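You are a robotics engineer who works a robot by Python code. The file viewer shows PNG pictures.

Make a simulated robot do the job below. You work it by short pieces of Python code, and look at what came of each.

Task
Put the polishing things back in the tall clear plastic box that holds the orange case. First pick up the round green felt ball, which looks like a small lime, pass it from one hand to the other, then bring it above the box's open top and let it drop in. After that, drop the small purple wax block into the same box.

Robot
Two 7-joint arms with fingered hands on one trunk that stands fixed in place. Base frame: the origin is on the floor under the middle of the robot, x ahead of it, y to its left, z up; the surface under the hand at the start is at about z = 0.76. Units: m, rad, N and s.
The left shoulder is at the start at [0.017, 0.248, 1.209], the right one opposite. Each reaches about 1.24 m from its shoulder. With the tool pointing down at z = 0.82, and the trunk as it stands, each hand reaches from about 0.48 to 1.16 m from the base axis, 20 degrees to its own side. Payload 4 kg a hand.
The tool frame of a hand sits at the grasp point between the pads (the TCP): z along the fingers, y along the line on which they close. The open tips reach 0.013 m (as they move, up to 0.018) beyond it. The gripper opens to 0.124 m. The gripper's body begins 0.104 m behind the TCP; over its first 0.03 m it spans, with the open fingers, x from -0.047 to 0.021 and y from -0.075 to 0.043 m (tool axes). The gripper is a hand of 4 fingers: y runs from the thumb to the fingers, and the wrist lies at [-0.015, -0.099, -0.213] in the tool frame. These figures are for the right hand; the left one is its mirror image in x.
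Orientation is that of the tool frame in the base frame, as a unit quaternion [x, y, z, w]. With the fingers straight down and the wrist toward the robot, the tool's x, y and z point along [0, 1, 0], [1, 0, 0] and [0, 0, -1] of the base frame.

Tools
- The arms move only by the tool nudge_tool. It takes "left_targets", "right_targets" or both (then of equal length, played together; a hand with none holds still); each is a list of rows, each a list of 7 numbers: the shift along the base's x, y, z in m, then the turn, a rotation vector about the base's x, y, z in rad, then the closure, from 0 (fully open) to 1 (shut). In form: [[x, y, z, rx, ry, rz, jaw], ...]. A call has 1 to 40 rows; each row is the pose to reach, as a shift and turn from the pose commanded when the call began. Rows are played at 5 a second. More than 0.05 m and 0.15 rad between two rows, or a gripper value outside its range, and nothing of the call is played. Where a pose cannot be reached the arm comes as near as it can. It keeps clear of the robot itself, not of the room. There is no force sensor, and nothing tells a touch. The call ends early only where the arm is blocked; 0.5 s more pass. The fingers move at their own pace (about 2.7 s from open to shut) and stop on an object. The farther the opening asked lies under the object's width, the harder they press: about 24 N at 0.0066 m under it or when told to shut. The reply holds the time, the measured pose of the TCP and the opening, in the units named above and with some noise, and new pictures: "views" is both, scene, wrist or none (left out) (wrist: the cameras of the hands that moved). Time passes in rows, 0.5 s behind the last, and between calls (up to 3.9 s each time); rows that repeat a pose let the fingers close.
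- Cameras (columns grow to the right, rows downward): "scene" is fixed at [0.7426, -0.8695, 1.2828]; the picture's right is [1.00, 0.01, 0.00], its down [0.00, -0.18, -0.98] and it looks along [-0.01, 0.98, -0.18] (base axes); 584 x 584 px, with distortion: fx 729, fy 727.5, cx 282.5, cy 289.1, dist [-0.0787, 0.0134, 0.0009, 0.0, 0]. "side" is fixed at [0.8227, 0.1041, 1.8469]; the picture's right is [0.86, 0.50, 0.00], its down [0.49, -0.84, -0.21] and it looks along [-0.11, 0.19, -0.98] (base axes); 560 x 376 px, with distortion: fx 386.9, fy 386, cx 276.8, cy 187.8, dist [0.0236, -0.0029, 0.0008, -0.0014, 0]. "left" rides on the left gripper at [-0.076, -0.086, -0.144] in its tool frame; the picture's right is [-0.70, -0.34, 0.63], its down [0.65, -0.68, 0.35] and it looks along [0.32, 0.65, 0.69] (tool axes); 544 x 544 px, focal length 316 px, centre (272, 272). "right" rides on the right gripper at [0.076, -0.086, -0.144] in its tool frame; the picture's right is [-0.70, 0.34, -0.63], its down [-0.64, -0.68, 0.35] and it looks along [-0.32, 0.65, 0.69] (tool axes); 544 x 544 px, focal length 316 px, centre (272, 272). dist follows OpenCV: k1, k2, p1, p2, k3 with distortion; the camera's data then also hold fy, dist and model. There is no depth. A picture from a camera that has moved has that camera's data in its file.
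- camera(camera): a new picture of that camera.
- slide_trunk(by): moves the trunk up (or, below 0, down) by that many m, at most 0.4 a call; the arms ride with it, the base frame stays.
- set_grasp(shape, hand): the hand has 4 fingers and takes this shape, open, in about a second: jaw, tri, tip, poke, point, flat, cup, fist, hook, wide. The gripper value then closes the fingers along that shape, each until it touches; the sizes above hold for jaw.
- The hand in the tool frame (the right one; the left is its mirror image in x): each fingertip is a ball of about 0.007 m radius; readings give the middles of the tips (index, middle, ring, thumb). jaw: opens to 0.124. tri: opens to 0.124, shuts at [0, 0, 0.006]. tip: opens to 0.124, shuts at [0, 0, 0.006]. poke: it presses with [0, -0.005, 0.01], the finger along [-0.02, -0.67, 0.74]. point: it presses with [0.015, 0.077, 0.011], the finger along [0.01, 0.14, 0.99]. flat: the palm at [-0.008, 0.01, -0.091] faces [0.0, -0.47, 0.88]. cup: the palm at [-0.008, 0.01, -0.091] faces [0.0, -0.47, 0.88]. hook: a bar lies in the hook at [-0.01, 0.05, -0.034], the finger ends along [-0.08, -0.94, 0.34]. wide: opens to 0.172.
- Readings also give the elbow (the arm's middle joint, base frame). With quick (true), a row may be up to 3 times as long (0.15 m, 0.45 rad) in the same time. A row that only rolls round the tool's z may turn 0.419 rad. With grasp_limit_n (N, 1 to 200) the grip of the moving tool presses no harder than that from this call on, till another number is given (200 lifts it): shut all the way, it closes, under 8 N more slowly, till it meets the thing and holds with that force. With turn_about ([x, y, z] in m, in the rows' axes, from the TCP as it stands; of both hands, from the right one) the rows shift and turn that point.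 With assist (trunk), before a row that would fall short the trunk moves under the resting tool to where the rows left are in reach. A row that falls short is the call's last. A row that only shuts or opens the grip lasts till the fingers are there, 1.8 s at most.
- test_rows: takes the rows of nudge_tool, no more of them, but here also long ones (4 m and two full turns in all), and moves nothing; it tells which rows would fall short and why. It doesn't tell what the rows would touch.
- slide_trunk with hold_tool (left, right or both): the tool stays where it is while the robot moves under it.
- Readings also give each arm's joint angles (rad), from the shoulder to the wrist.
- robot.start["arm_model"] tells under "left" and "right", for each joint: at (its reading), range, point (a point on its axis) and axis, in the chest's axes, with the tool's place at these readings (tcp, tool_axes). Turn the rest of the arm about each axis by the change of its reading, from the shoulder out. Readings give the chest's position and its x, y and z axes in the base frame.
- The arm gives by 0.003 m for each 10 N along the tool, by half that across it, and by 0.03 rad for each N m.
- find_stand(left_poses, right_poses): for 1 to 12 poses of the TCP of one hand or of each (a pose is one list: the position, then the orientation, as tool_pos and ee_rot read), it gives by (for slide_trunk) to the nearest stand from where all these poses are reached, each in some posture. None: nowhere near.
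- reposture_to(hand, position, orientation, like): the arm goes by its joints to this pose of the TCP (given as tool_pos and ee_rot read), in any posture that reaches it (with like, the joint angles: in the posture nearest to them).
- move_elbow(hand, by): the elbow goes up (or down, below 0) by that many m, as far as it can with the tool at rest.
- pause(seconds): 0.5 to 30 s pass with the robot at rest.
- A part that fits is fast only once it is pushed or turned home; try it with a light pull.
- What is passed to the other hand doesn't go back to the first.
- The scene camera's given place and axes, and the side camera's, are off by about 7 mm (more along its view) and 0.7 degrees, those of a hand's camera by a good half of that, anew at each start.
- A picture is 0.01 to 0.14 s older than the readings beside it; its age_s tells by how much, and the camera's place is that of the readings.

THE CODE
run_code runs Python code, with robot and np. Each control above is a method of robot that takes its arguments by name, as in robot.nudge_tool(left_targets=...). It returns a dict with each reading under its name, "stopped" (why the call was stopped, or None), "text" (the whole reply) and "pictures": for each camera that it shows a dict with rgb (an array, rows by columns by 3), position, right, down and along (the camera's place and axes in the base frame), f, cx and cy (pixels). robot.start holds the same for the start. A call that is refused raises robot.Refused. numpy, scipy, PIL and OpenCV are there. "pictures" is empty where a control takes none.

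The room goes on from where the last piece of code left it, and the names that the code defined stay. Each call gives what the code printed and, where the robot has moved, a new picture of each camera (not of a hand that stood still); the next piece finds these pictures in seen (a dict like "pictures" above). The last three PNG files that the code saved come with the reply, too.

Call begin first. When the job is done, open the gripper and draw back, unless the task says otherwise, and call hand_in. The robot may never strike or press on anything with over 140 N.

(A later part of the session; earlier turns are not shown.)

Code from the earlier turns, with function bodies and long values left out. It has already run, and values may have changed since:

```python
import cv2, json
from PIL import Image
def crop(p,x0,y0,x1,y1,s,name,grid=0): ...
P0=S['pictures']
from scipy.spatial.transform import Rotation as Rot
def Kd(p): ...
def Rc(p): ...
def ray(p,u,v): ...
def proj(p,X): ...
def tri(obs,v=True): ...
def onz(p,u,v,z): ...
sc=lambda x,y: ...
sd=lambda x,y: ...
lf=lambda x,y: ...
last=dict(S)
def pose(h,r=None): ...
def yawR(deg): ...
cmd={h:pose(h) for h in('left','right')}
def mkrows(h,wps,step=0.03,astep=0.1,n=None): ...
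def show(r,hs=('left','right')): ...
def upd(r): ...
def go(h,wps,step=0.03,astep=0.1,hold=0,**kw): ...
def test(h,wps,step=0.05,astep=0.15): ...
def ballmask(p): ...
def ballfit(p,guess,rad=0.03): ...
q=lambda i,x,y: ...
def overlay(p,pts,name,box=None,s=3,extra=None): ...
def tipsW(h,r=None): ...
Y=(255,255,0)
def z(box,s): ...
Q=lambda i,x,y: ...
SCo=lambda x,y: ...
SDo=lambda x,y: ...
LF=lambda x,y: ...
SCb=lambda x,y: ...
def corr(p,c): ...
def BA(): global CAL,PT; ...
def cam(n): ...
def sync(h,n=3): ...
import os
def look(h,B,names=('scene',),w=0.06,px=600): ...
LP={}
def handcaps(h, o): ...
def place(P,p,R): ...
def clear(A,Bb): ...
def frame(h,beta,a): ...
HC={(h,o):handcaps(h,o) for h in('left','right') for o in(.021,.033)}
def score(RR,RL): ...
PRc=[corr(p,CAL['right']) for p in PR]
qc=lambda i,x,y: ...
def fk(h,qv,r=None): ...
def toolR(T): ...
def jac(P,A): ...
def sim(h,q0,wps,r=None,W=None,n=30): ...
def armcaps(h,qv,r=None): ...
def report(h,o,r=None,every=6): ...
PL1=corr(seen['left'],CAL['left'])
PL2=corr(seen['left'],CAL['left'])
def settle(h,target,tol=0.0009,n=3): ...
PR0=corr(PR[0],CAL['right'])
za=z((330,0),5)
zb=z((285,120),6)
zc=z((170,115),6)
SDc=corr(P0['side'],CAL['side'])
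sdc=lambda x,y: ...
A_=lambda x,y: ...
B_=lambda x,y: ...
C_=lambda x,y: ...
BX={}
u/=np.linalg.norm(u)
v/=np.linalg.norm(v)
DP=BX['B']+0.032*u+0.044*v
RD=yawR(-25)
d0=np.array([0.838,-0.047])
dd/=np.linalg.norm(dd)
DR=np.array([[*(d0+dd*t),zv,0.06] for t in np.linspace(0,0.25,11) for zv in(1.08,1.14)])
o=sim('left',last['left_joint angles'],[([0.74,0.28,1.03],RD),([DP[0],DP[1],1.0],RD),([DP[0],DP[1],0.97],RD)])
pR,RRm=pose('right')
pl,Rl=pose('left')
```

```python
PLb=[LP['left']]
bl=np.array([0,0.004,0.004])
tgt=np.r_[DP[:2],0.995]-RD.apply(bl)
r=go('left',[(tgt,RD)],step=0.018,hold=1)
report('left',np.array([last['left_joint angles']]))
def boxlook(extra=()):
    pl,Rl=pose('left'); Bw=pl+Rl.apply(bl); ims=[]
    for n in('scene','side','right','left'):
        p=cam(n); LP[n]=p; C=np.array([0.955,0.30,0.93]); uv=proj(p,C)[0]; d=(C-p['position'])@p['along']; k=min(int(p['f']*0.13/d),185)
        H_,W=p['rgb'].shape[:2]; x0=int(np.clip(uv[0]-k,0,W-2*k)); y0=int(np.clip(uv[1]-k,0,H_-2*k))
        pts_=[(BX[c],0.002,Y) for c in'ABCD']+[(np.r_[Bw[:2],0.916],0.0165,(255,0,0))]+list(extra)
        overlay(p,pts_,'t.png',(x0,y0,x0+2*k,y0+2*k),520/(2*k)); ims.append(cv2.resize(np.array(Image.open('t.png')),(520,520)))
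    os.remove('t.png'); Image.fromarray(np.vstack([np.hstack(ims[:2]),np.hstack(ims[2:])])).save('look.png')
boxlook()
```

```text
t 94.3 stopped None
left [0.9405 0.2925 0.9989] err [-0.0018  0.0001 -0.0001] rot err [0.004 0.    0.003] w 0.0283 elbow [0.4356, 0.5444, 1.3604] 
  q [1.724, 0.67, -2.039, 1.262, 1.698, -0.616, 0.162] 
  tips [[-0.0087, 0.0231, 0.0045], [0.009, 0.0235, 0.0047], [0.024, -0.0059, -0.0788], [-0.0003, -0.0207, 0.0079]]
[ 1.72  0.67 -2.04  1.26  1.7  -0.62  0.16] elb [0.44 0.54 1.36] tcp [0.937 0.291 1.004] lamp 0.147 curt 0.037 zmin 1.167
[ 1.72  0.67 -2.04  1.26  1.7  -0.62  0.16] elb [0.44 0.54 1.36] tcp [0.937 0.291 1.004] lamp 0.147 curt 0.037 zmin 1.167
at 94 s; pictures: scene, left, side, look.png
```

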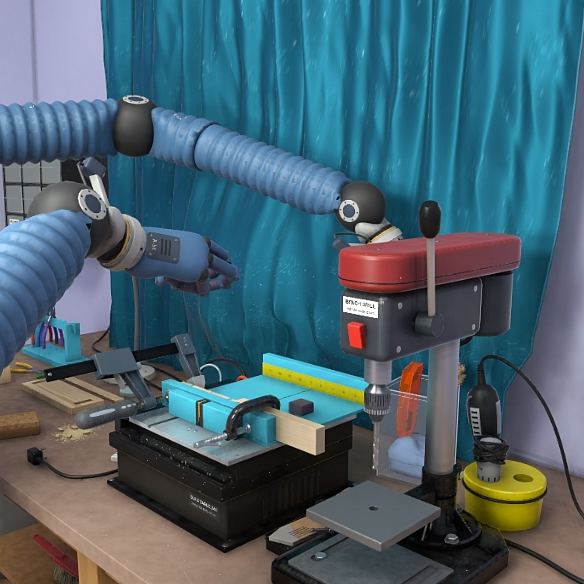

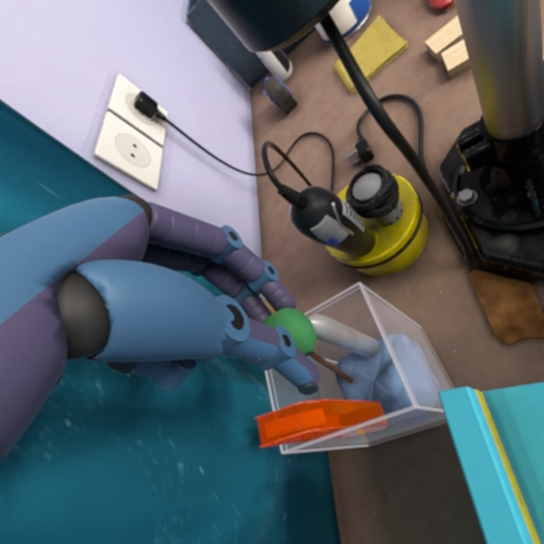

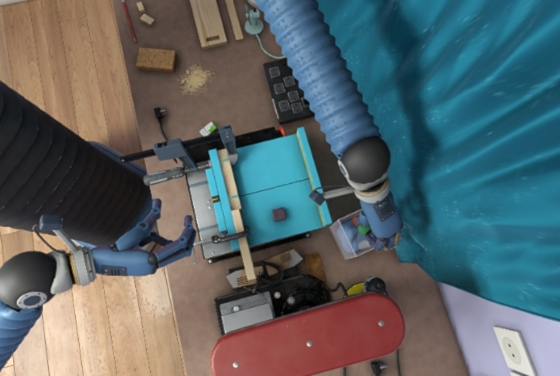

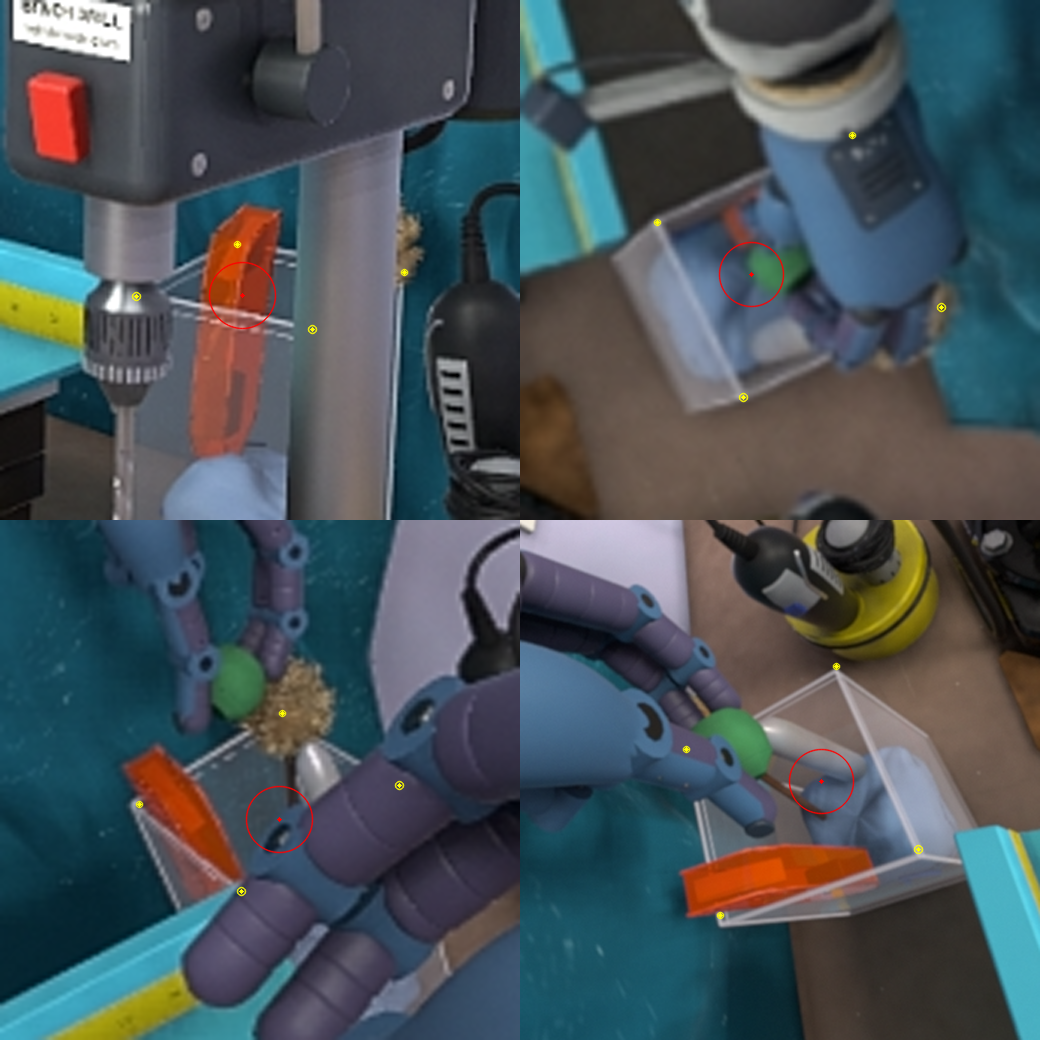

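```python
tgt=np.r_[DP[:2],0.966]-RD.apply(bl)
r=go('left',[(tgt,RD)],step=0.01,hold=3)
assert not r['stopped']
pre_drop=cam('left'); crop(pre_drop,220,220,480,480,3,'a.png')
print('width',last['left_grip_width'])
r=go('left',[(None,None,0.58)],hold=4)
upd(robot.pause(seconds=1.0))
r=go('left',[(tgt+[-0.01,0,0.05],)],step=0.015,hold=1)
boxlook()
```

```text
t 96.1 stopped None
left [0.9421 0.2923 0.9691] err [-0.0002 -0.0001 -0.0009] rot err [0.004 0.    0.003] w 0.0274 elbow [0.441, 0.5414, 1.3488] 
  q [1.709, 0.656, -2.073, 1.248, 1.71, -0.571, 0.159] 
  tips [[-0.0087, 0.0231, 0.0045], [0.009, 0.0235, 0.0047], [0.024, -0.0059, -0.0788], [0.0013, -0.0205, 0.0073]]
width 0.0274
t 98.2 stopped None
left [0.9419 0.2923 0.9693] err [-0.0004 -0.0001 -0.0007] rot err [0.004 0.    0.003] w 0.0515 elbow [0.441, 0.5414, 1.3488] 
  q [1.709, 0.656, -2.073, 1.248, 1.709, -0.571, 0.161] 
  tips [[-0.0094, 0.033, 0.0042], [0.0088, 0.0329, 0.0051], [0.0242, -0.0101, -0.0676], [0.0013, -0.0325, 0.0063]]
t 100.4 stopped None
left [0.9313 0.2926 1.0225] err [-0.001   0.0002  0.0025] rot err [ 0.006 -0.001  0.003] w 0.0515 elbow [0.4304, 0.5525, 1.3718] 
  q [1.765, 0.689, -2.047, 1.302, 1.693, -0.634, 0.183] 
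  tips [[-0.0094, 0.033, 0.0042], [0.0088, 0.0329, 0.0051], [0.0242, -0.0101, -0.0676], [0.0013, -0.0325, 0.0063]]
at 100 s; pictures: scene, left, side, a.png, look.png
```

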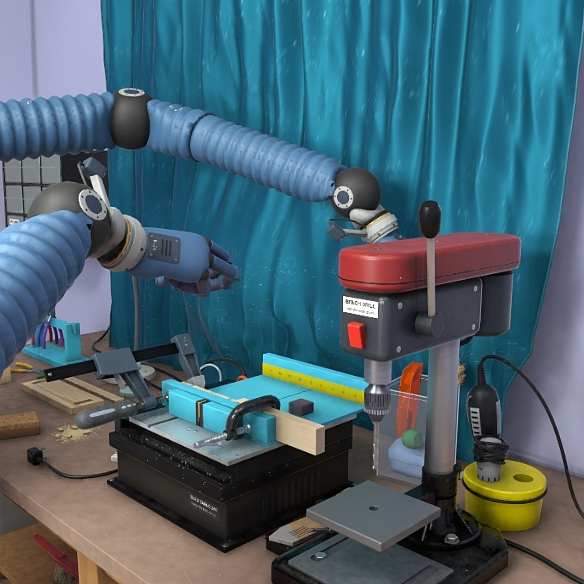

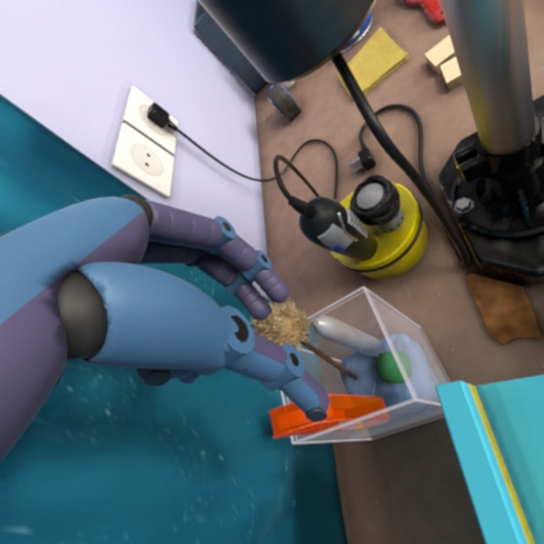

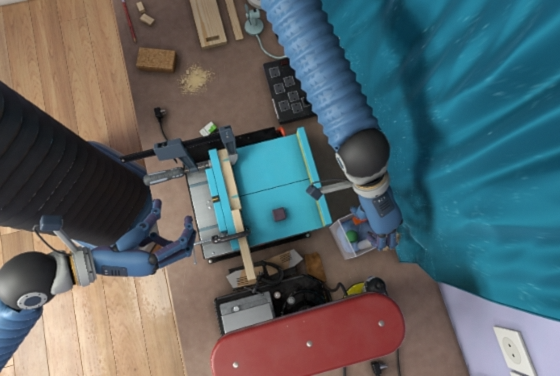

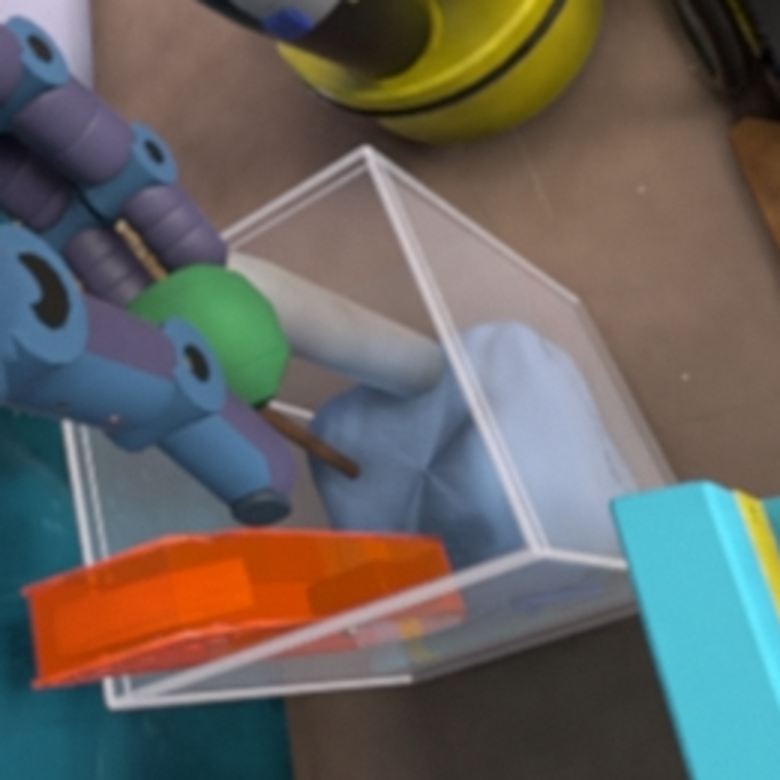

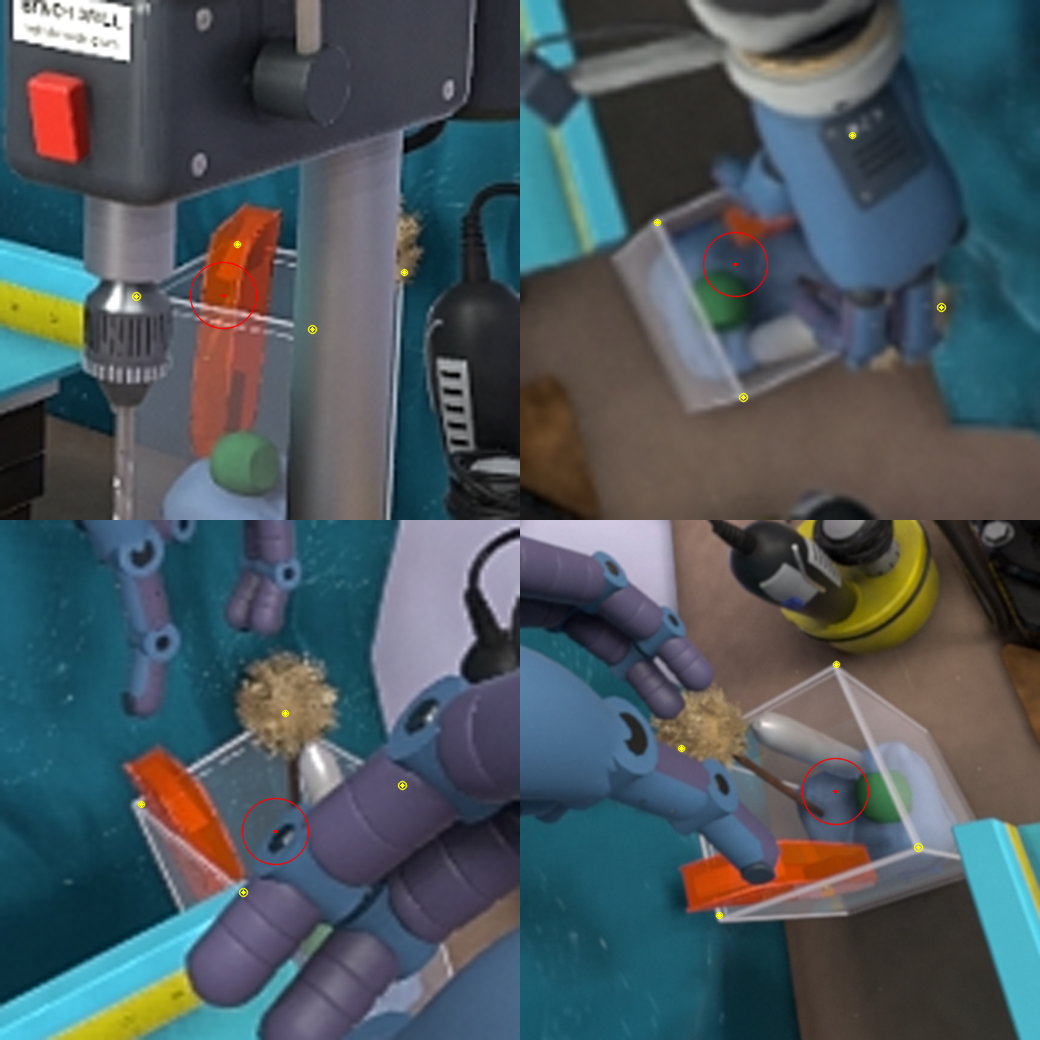

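```python
for c in [(370,437),(415,428),(425,476),(380,487)]: print(onz(*sdc(*c),0.911))
r=go('left',[([0.85,0.28,1.03],yawR(-35)),([0.80,0.25,1.0],yawR(-45))],step=0.02,hold=2)
PLb.append(cam('left'))
report('left',np.array([last['left_joint angles']]))
ims=[];BOXES=[]
for p in PLb+[PRc[2],PRc[3]]:
    uv=proj(p,[0.76,0.2315,0.905])[0]; x0,y0=int(uv[0]-40),int(uv[1]-40); BOXES.append((x0,y0))
    ims.append(cv2.resize(np.ascontiguousarray(p['rgb'][y0:y0+80,x0:x0+80]),None,fx=6,fy=6,interpolation=cv2.INTER_CUBIC))
im=np.vstack([np.hstack(ims[:2]),np.hstack(ims[2:])]).astype(float)
Image.fromarray((255*(im/255)**0.7).astype(np.uint8)).save('a.png')
```

```text
[0.7392 0.2341 0.911 ]
[0.7603 0.2527 0.911 ]
[0.7803 0.23   0.911 ]
[0.76   0.2105 0.911 ]
t 102.7 stopped None
left [0.7992 0.2505 1.0012] err [-0.0008  0.0005  0.0012] rot err [ 0.005 -0.002  0.005] w 0.0516 elbow [0.376, 0.617, 1.3661] 
  q [1.773, 0.846, -2.033, 1.653, 1.695, -0.607, -0.033] 
  tips [[-0.0094, 0.033, 0.0042], [0.0088, 0.0329, 0.0051], [0.0242, -0.0101, -0.0676], [0.0013, -0.0325, 0.0063]]
[ 1.77  0.85 -2.03  1.65  1.7  -0.61 -0.03] elb [0.38 0.61 1.37] tcp [0.795 0.248 1.005] lamp 0.117 curt 0.151 zmin 1.169
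[ 1.77  0.85 -2.03  1.65  1.7  -0.61 -0.03] elb [0.38 0.61 1.37] tcp [0.795 0.248 1.005] lamp 0.117 curt 0.151 zmin 1.169
at 103 s; pictures: scene, left, side, a.png
```

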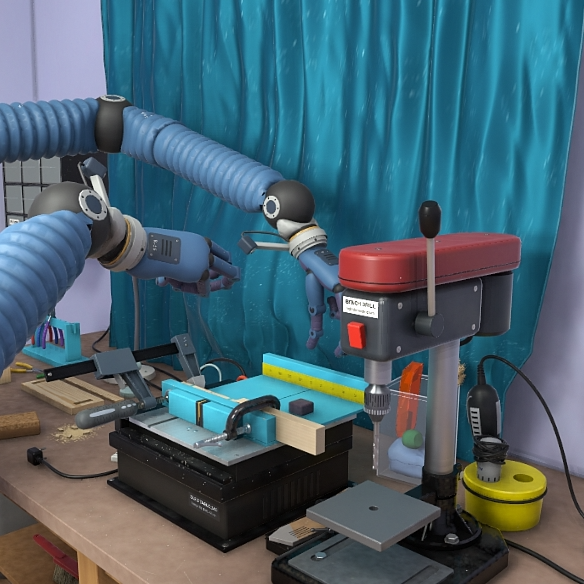

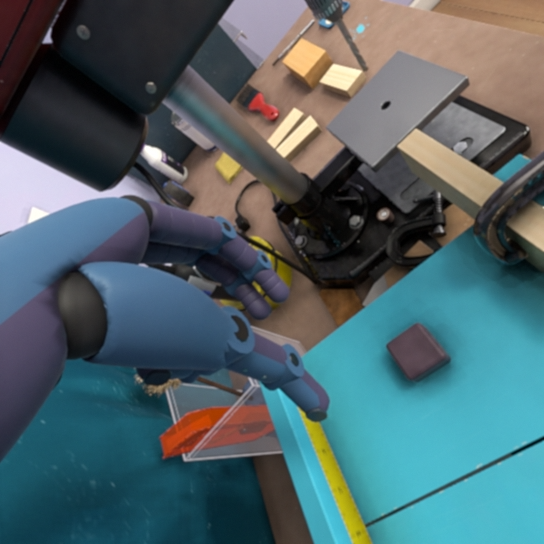

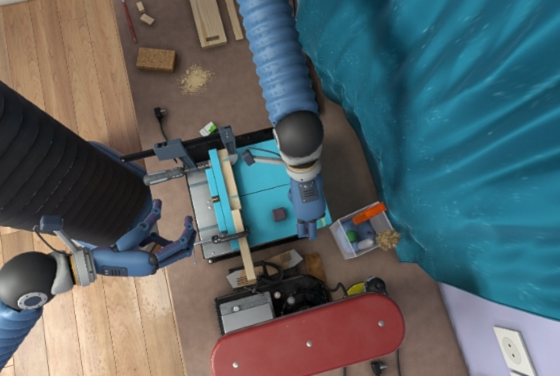

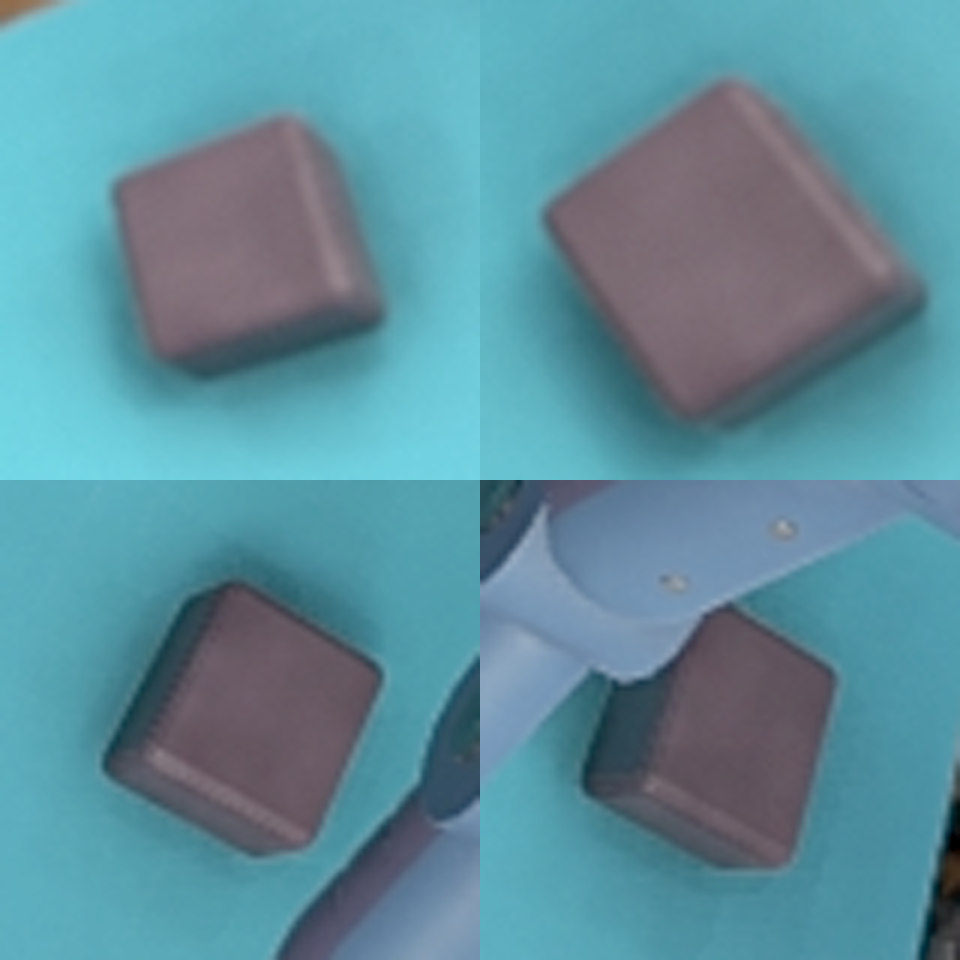

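```python
Ps=PLb+[PRc[2],PRc[3]]
def ob(i,x,y):
    x-=480*(i%2); y-=480*(i//2); return (Ps[i],*z(BOXES[i],6)(x,y))
for i,cs in enumerate([[(110,187),(292,112),(347,295),(160,362)],[(540,213),(733,73),(895,272),(690,428)],[(232,577),(388,673),(305,850),(148,760)]]):
    C=np.array([onz(*ob(i,*c),0.910) for c in cs]); e=np.roll(C,-1,0)-C
    print(C.mean(0),np.linalg.norm(e,axis=1),np.degrees(np.arctan2(e[:,1],e[:,0])).round(1))
print('near top corner');tri([ob(0,343,292),ob(1,888,272),ob(2,150,762),ob(3,648,788)])
print('near bottom corner');tri([ob(0,386,322),ob(1,928,302),ob(2,103,770),ob(3,582,790)])
```

```text
[0.7609 0.2323 0.91  ] [0.0283 0.0282 0.0272 0.0282] [-133.1  134.5   47.   -43.2]
[0.7604 0.2323 0.91  ] [0.0282 0.0273 0.0281 0.029 ] [-134.1  135.3   49.3  -44.3]
[0.7618 0.2318 0.91  ] [0.029  0.0285 0.027  0.0283] [ -44.9 -136.6  134.6   47.4]
near top corner
[0.7424 0.2312 0.9089] [array([ 0.9, -0.7]), array([-0.3, -0.7]), array([-0.8,  0. ]), array([ 0.5, -1.6])]
near bottom corner
[0.7415 0.2317 0.8947] [array([ 0.3, -0.1]), array([-0.2, -1.3]), array([-1.1,  0.4]), array([ 0.6, -1.6])]
at 103 s; pictures: none, as the robot has not moved
```

```python
K=np.array([0.7608,0.2321]); RK=yawR(-44)
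o=sim('left',last['left_joint angles'],[([*K,0.96],RK),([*K,0.911],RK)]); report('left',o,None,30)
print([round(clear(place(HC['left',.033],armcaps('left',qv)[1][7],armcaps('left',qv)[2]),place(HC['right',.033],pR,RRm)),3) for qv in o[::15]])
r=go('left',[([*K,0.96],RK,0.56),([*K,0.93],)],step=0.012,hold=2)
assert not r['stopped']
e=np.r_[K,0.93]-pose('left')[0]
r=go('left',[(np.r_[K,0.9125]+0.6*e,)],step=0.005,hold=2)
report('left',np.array([last['left_joint angles']]))
print(np.array(tipsW('left')))
look(['left'],np.r_[K,0.903],('scene','side','left'),px=500)
```

```text
[ 1.77  0.85 -2.03  1.65  1.7  -0.61 -0.03] elb [0.38 0.61 1.37] tcp [0.795 0.248 1.005] lamp 0.117 curt 0.151 zmin 1.169
[ 1.75  0.85 -2.09  1.73  1.55 -0.53  0.13] elb [0.38 0.62 1.36] tcp [0.761 0.232 0.96 ] lamp 0.106 curt 0.186 zmin 1.123
[ 1.69  0.83 -2.11  1.7   1.5  -0.47  0.15] elb [0.39 0.61 1.33] tcp [0.761 0.232 0.911] lamp 0.089 curt 0.186 zmin 1.074
[ 1.69  0.83 -2.11  1.7   1.5  -0.47  0.15] elb [0.39 0.61 1.33] tcp [0.761 0.232 0.911] lamp 0.089 curt 0.186 zmin 1.074
[np.float64(0.116), np.float64(0.103), np.float64(0.096), np.float64(0.104), np.float64(0.115)]
t 104.8 stopped None
left [0.7595 0.2311 0.9307] err [-0.0013 -0.001   0.0007] rot err [ 0.003 -0.001  0.003] w 0.0542 elbow [0.3773, 0.6152, 1.3499] 
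  q [1.724, 0.841, -2.105, 1.73, 1.496, -0.499, 0.166] 
  tips [[-0.0094, 0.033, 0.0042], [0.0089, 0.0343, 0.0053], [0.0242, -0.0101, -0.0676], [0.0004, -0.0347, 0.0064]]
t 106.1 stopped None
left [0.7625 0.2341 0.9124] err [0.0009 0.0014 0.0003] rot err [ 0.003 -0.001  0.003] w 0.0542 elbow [0.3809, 0.6147, 1.3388] 
  q [1.696, 0.836, -2.105, 1.714, 1.477, -0.482, 0.168] 
  tips [[-0.0094, 0.033, 0.0042], [0.0089, 0.0343, 0.0053], [0.0242, -0.0101, -0.0676], [0.0004, -0.0347, 0.0064]]
[ 1.7   0.84 -2.1   1.71  1.48 -0.48  0.17] elb [0.38 0.61 1.34] tcp [0.758 0.233 0.919] lamp 0.093 curt 0.188 zmin 1.082
[ 1.7   0.84 -2.1   1.71  1.48 -0.48  0.17] elb [0.38 0.61 1.34] tcp [0.758 0.233 0.919] lamp 0.093 curt 0.188 zmin 1.082
[[0.7798 0.2045 0.9081]
 [0.7934 0.2168 0.9071]
 [0.7719 0.2584 0.9801]
 [0.7378 0.2584 0.906 ]]
at 106 s; pictures: scene, left, side, look.png
```

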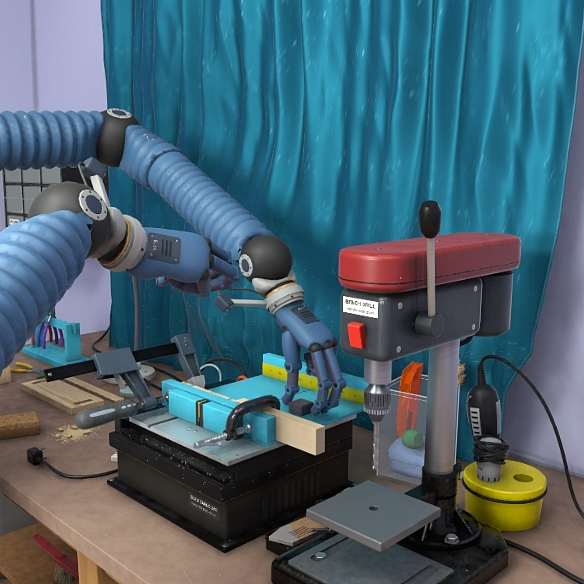

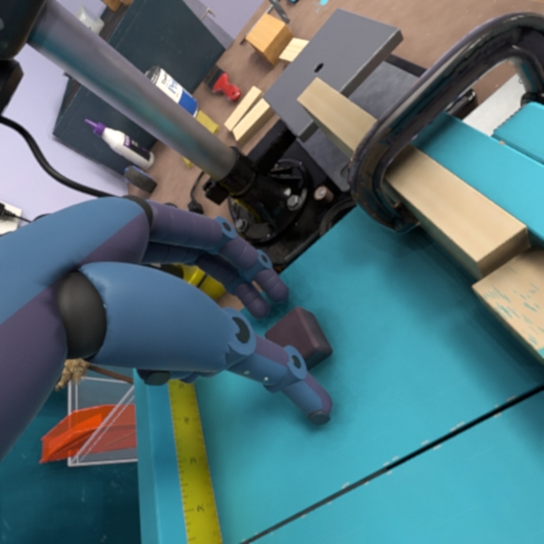

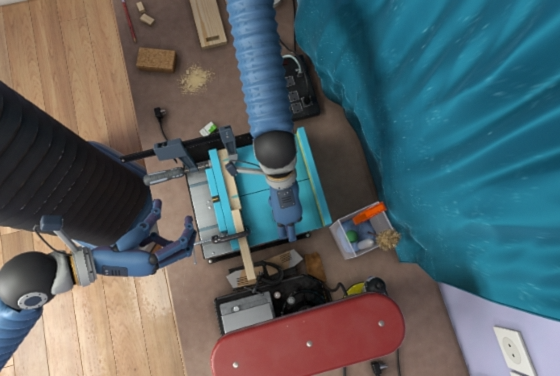

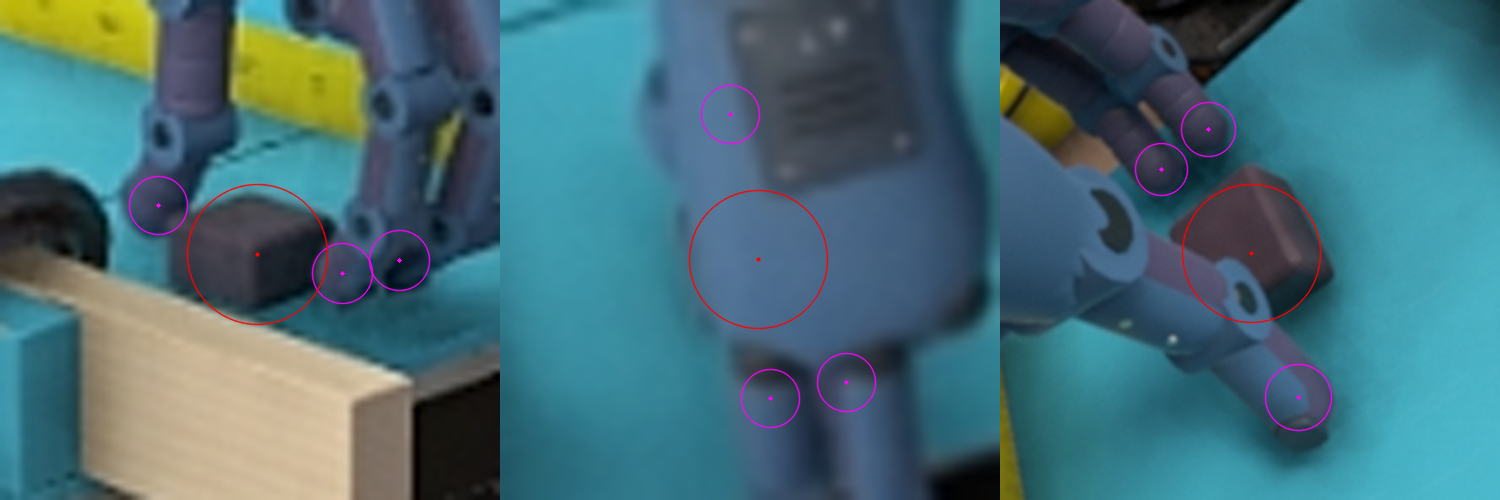

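```python
r=go('left',[(cmd['left'][0]+[-0.0014,-0.0018,-0.002],)],hold=2)
r=go('left',[(None,None,0.70)],hold=1,grasp_limit_n=8)
r=go('left',[(None,None,1.0)],hold=5)
c=cmd['left'][0]
r=go('left',[(c+[0,0,0.012],)],step=0.004,hold=1)
r=go('left',[(c+[0,0,0.04],)],step=0.01,hold=2)
pl,Rl=pose('left')
look(['left'],pl+Rl.apply([0,0,0.008]),('scene','right','left'),px=500)
```

```text
t 106.8 stopped None
left [0.7596 0.2317 0.9104] err [-0.0006  0.0008  0.0003] rot err [ 0.003 -0.001  0.003] w 0.0542 elbow [0.3834, 0.6111, 1.3364] 
  q [1.693, 0.833, -2.105, 1.716, 1.466, -0.48, 0.18] 
  tips [[-0.0094, 0.033, 0.0042], [0.0089, 0.0343, 0.0053], [0.0242, -0.0101, -0.0676], [0.0004, -0.0347, 0.0064]]
t 108.0 stopped None
left [0.7597 0.2318 0.9105] err [-0.0005  0.0009  0.0004] rot err [ 0.003 -0.001  0.003] w 0.0369 elbow [0.3834, 0.6111, 1.3364] 
  q [1.693, 0.833, -2.105, 1.716, 1.466, -0.48, 0.18] 
  tips [[-0.0088, 0.025, 0.0051], [0.0087, 0.0238, 0.0053], [0.0242, -0.0101, -0.0676], [0.0001, -0.0266, 0.0069]]
t 109.9 stopped None
left [0.7596 0.2318 0.9107] err [-0.0006  0.0009  0.0006] rot err [ 0.003 -0.001  0.003] w 0.0319 elbow [0.3834, 0.6111, 1.3364] 
  q [1.695, 0.833, -2.105, 1.716, 1.466, -0.48, 0.18] 
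  tips [[-0.0077, 0.0226, 0.0046], [0.0089, 0.0225, 0.0046], [0.0241, -0.007, -0.0802], [0.0003, -0.0233, 0.0065]]
t 111.0 stopped None
left [0.7596 0.2318 0.9241] err [-0.0006  0.0009  0.002 ] rot err [ 0.003 -0.001  0.003] w 0.0319 elbow [0.3817, 0.6123, 1.3459] 
  q [1.742, 0.834, -2.129, 1.731, 1.496, -0.485, 0.178] 
  tips [[-0.0077, 0.0226, 0.0046], [0.0089, 0.0225, 0.0046], [0.0242, -0.0061, -0.0803], [0.0003, -0.0233, 0.0065]]
t 112.2 stopped None
left [0.7605 0.2297 0.9508] err [ 0.0003 -0.0012  0.0007] rot err [ 0.003 -0.001  0.003] w 0.0307 elbow [0.3758, 0.618, 1.3552] 
  q [1.766, 0.848, -2.107, 1.749, 1.522, -0.524, 0.164] 
  tips [[-0.0077, 0.0226, 0.0046], [0.0089, 0.0225, 0.0046], [0.0242, -0.0061, -0.0803], [-0.0006, -0.0233, 0.0069]]
at 112 s; pictures: scene, left, side, look.png
```

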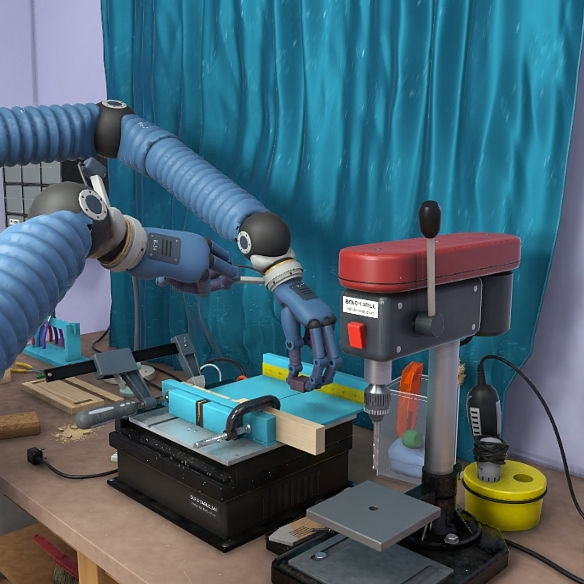

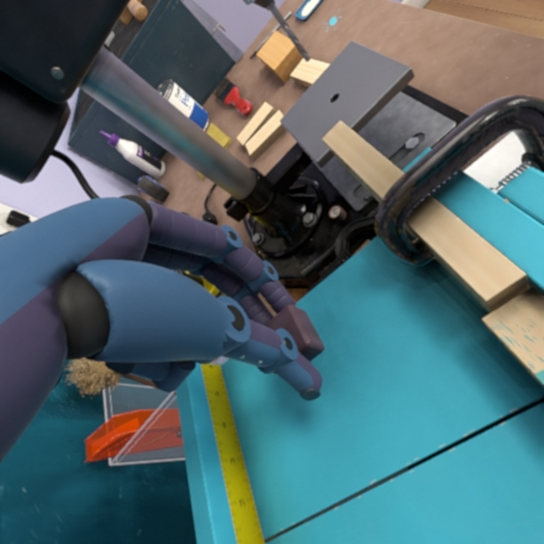

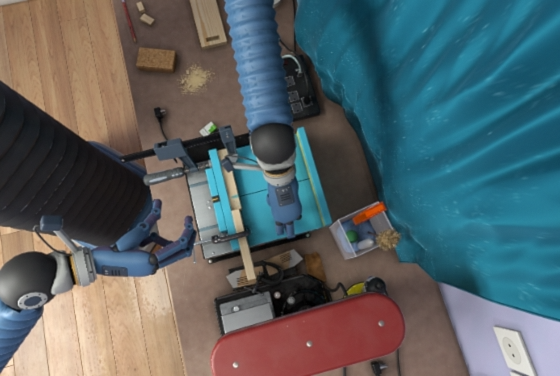

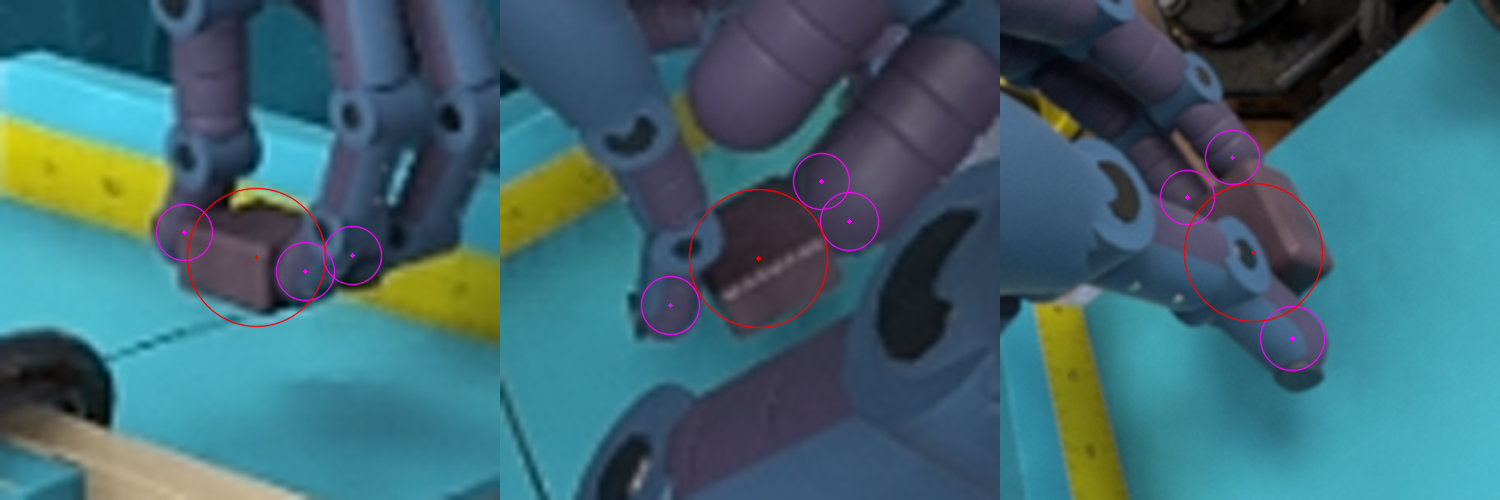

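```python
DP2=BX['B']+0.029*u+0.039*v; RD2=yawR(-30); bl=np.array([0,0.0,0.008]); print(DP2)
r=go('left',[([0.77,0.24,0.995],yawR(-40)),(np.r_[DP2[:2],0.99]-RD2.apply(bl),RD2)],step=0.018,hold=2)
report('left',np.array([last['left_joint angles']]))
boxlook()
```

```text
[0.9401 0.2912 0.9161]
t 115.7 stopped None
left [0.9384 0.2932 0.9983] err [-0.0017  0.002   0.0003] rot err [0.006 0.001 0.004] w 0.0001 elbow [0.4339, 0.549, 1.3494] 
  q [1.719, 0.675, -2.021, 1.248, 1.799, -0.627, -0.009] 
  tips [[-0.0088, 0.0066, 0.0044], [0.0092, 0.0057, 0.0042], [0.0241, -0.0085, -0.079], [-0.0001, -0.0007, 0.0059]]
[ 1.72  0.68 -2.02  1.25  1.8  -0.63 -0.01] elb [0.44 0.54 1.35] tcp [0.936 0.29  1.003] lamp 0.140 curt 0.042 zmin 1.167
[ 1.72  0.68 -2.02  1.25  1.8  -0.63 -0.01] elb [0.44 0.54 1.35] tcp [0.936 0.29  1.003] lamp 0.140 curt 0.042 zmin 1.167
at 116 s; pictures: scene, left, side, look.png
```

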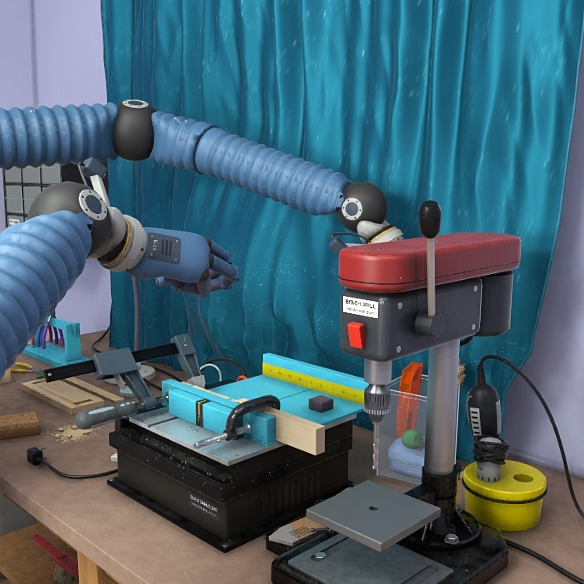

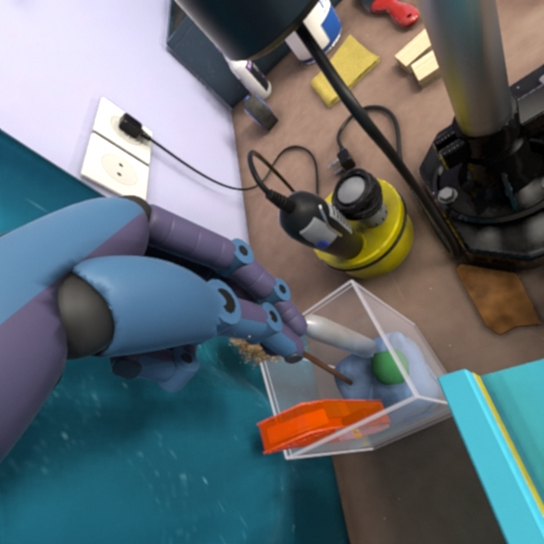

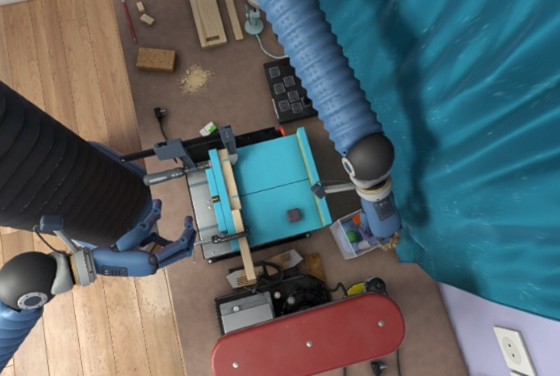

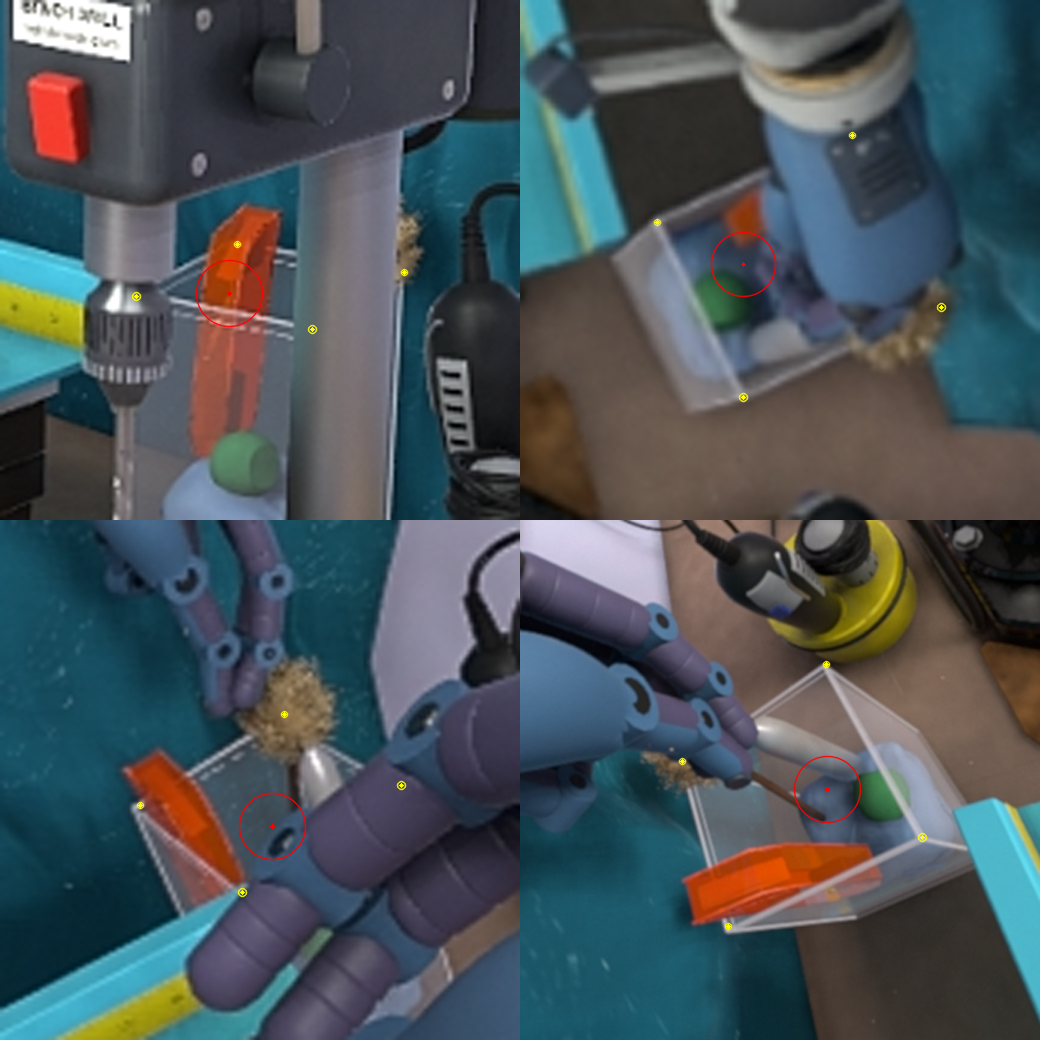

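```python
r=go('left',[([0.83,0.26,1.0],yawR(-44))],step=0.02,hold=1)
r=go('left',[(None,None,0.54)],hold=5)
Ps=[cam('left')]
r=go('left',[([0.80,0.25,0.975],yawR(-44))],step=0.015,hold=2)
Ps+= [cam('left'),cam('side'),cam('scene')]
K0=onz(Ps[2],293.5,214.5,0.91); print(K0)
ims=[];BOXES=[];SS=[]
for p,k in zip(Ps,(40,40,15,20)):
    uv=proj(p,K0-[0,0,0.005])[0]; x0,y0=int(uv[0]-k),int(uv[1]-k); BOXES.append((x0,y0)); SS.append(240/k)
    ims.append(cv2.resize(np.ascontiguousarray(p['rgb'][y0:y0+2*k,x0:x0+2*k]),(480,480),interpolation=cv2.INTER_CUBIC))
im=np.vstack([np.hstack(ims[:2]),np.hstack(ims[2:])]).astype(float)
Image.fromarray((255*(im/255)**0.7).astype(np.uint8)).save('a.png')
```

```text
t 117.7 stopped None
left [0.8287 0.2603 0.9995] err [-0.0013  0.0003 -0.0005] rot err [0.005 0.004 0.005] w 0.0001 elbow [0.3871, 0.607, 1.3544] 
  q [1.744, 0.82, -1.993, 1.562, 1.751, -0.637, -0.099] 
  tips [[-0.0088, 0.0066, 0.0044], [0.0092, 0.0057, 0.0042], [0.024, -0.0059, -0.0798], [-0.0001, -0.0007, 0.0059]]
t 119.6 stopped None
left [0.8286 0.2603 0.9997] err [-0.0014  0.0003 -0.0003] rot err [0.005 0.004 0.005] w 0.0565 elbow [0.3892, 0.6042, 1.3519] 
  q [1.744, 0.82, -1.993, 1.562, 1.751, -0.637, -0.099] 
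  tips [[-0.0089, 0.0355, 0.0046], [0.0086, 0.0346, 0.0053], [0.0245, -0.01, -0.0668], [-0.0002, -0.0372, 0.0057]]
t 120.7 stopped None
left [0.8006 0.2491 0.9742] err [ 0.0006 -0.0009 -0.0008] rot err [0.005 0.004 0.005] w 0.0565 elbow [0.3814, 0.6133, 1.3531] 
  q [1.747, 0.836, -2.037, 1.642, 1.66, -0.588, 0.003] 
  tips [[-0.0089, 0.0355, 0.0046], [0.0086, 0.0346, 0.0053], [0.0245, -0.01, -0.0668], [-0.0002, -0.0372, 0.0057]]
[0.7914 0.2483 0.91  ]
at 121 s; pictures: scene, left, side, a.png
```

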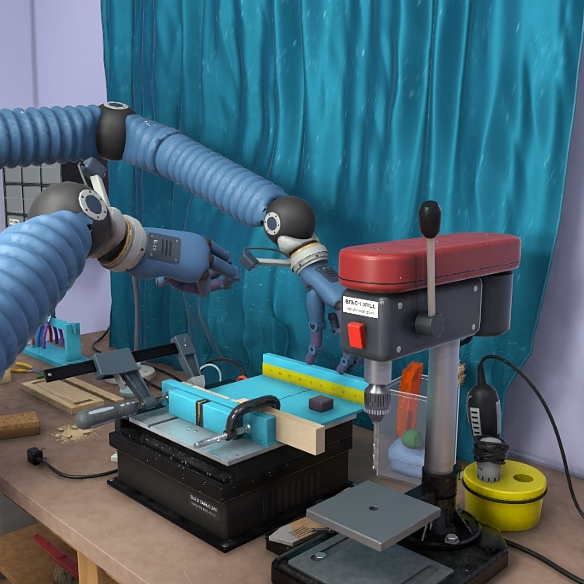

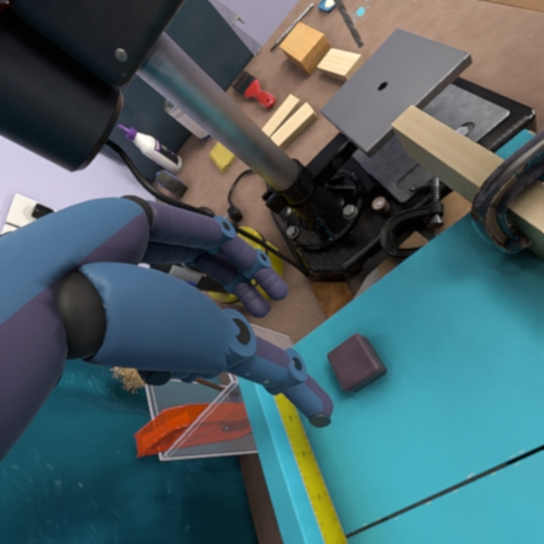

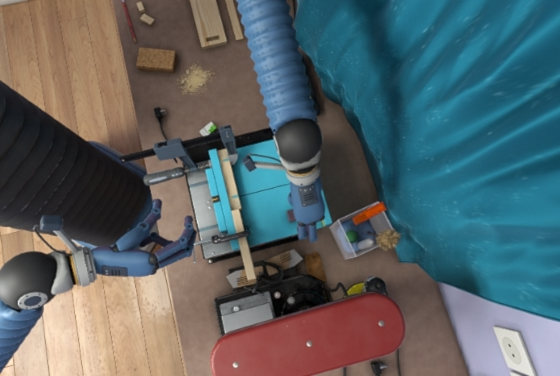

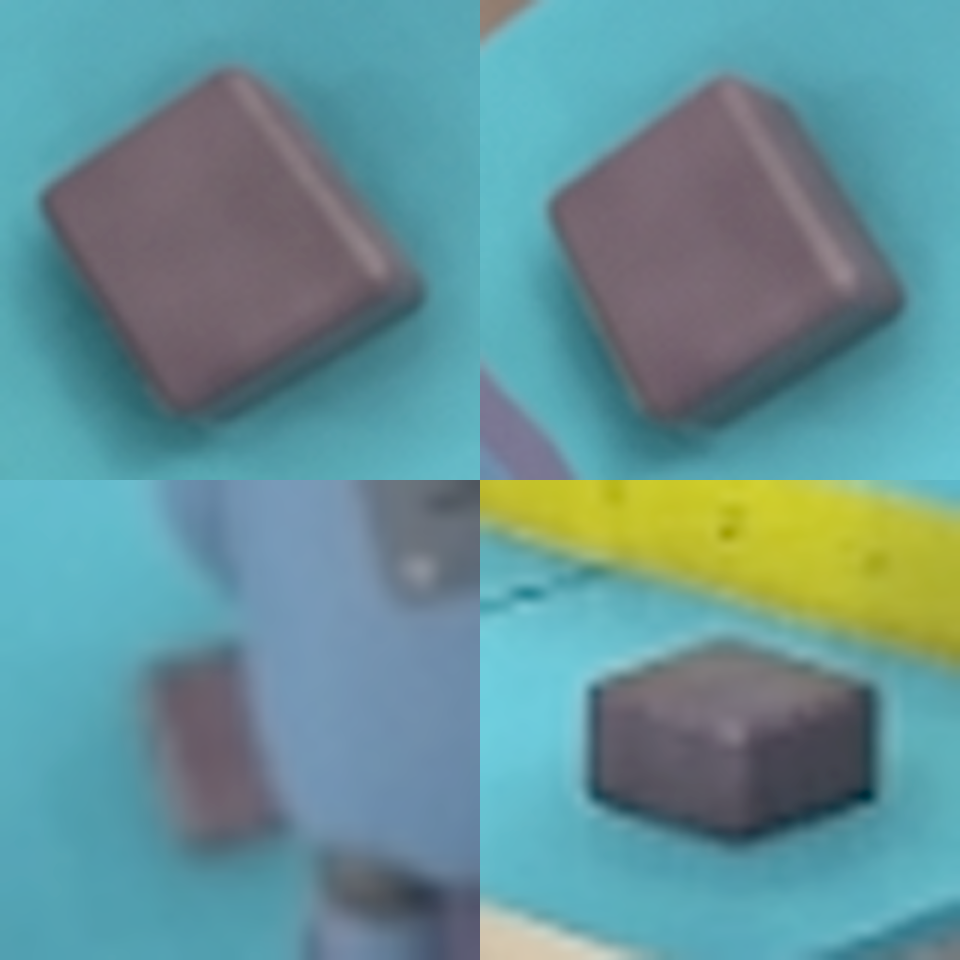

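```python
Cs=[]
for i,cs in enumerate([[(37,200),(237,62),(393,277),(178,422)],[(546,207),(729,70),(857,285),(662,427)]]):
    C=np.array([onz(*ob(i,*c),0.910) for c in cs]); e=np.roll(C,-1,0)-C; Cs.append(C.mean(0))
    print(C.mean(0),np.linalg.norm(e,axis=1),np.degrees(np.arctan2(e[:,1],e[:,0])).round(1))
K=np.mean(Cs,0)[:2]
RK=yawR(-43.5)*Rot.from_euler('x',2.5,degrees=True)
print('tip heights rel TCP',RK.apply([0,0.022,0.0048]),RK.apply([0,-0.023,0.007]))
r=go('left',[([*K,0.93],RK,0.56)],step=0.012,hold=2)
assert not r['stopped']
r=go('left',[(np.r_[K,0.9115],)],step=0.005,hold=2)
settle('left',np.r_[K,0.9095],tol=0.0007)
print(np.array(tipsW('left')))
look(['left'],np.r_[K,0.903],('scene','left'),px=500)
```

```text
[0.7944 0.2487 0.91  ] [0.0288 0.0279 0.0283 0.0288] [-134.1  134.2   47.7  -44.8]
[0.7927 0.2489 0.91  ] [0.0284 0.028  0.0277 0.0287] [-133.7  134.5   47.8  -43.9]
tip heights rel TCP [ 0.0158 -0.015  -0.0058] [-0.0169  0.016  -0.006 ]
t 122.1 stopped None
left [0.7915 0.2482 0.9296] err [-0.002  -0.0006 -0.0004] rot err [ 0.001 -0.003  0.007] w 0.055 elbow [0.3886, 0.6052, 1.3371] 
  q [1.719, 0.812, -2.079, 1.63, 1.621, -0.562, 0.042] 
  tips [[-0.0089, 0.0355, 0.0046], [0.0095, 0.0332, 0.0052], [0.0245, -0.01, -0.0668], [0.0006, -0.0348, 0.0065]]
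t 123.3 stopped None
left [0.7932 0.2487 0.9106] err [-0.0003 -0.0001 -0.0009] rot err [ 0.001 -0.003  0.007] w 0.055 elbow [0.3949, 0.6002, 1.3323] 
  q [1.689, 0.801, -2.084, 1.616, 1.602, -0.536, 0.049] 
  tips [[-0.0089, 0.0355, 0.0046], [0.0095, 0.0332, 0.0052], [0.0245, -0.01, -0.0668], [0.0006, -0.0348, 0.0065]]
t 123.9 stopped None
left [0.7935 0.2488 0.9106] err [-0.0003 -0.0001 -0.0001] rot err [ 0.001 -0.003  0.007] w 0.055 elbow [0.3949, 0.6002, 1.3323] 
  q [1.689, 0.801, -2.084, 1.616, 1.604, -0.536, 0.047] 
  tips [[-0.0089, 0.0355, 0.0046], [0.0095, 0.0332, 0.0052], [0.0245, -0.01, -0.0668], [0.0006, -0.0348, 0.0065]]
t 124.4 stopped None
left [0.7918 0.2481 0.9103] err [-0.002  -0.0008  0.0003] rot err [ 0.001 -0.003  0.007] w 0.055 elbow [0.3942, 0.5979, 1.3296] 
  q [1.688, 0.801, -2.084, 1.614, 1.604, -0.534, 0.047] 
  tips [[-0.0089, 0.0355, 0.0046], [0.0095, 0.0332, 0.0052], [0.0245, -0.01, -0.0668], [0.0006, -0.0348, 0.0065]]
t 125.0 stopped None
left [0.7943 0.2496 0.909 ] err [-0.0007  0.0002 -0.0004] rot err [ 0.001 -0.003  0.007] w 0.055 elbow [0.3966, 0.5997, 1.3311] 
  q [1.684, 0.801, -2.08, 1.607, 1.609, -0.536, 0.037] 
  tips [[-0.0086, 0.034, 0.0046], [0.0095, 0.0332, 0.0052], [0.0245, -0.01, -0.0668], [0.0006, -0.0348, 0.0065]]
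[[0.8131 0.2203 0.9029]
 [0.8249 0.234  0.9024]
 [0.8057 0.2722 0.9762]
 [0.7691 0.274  0.904 ]]
at 125 s; pictures: scene, left, side, look.png
```

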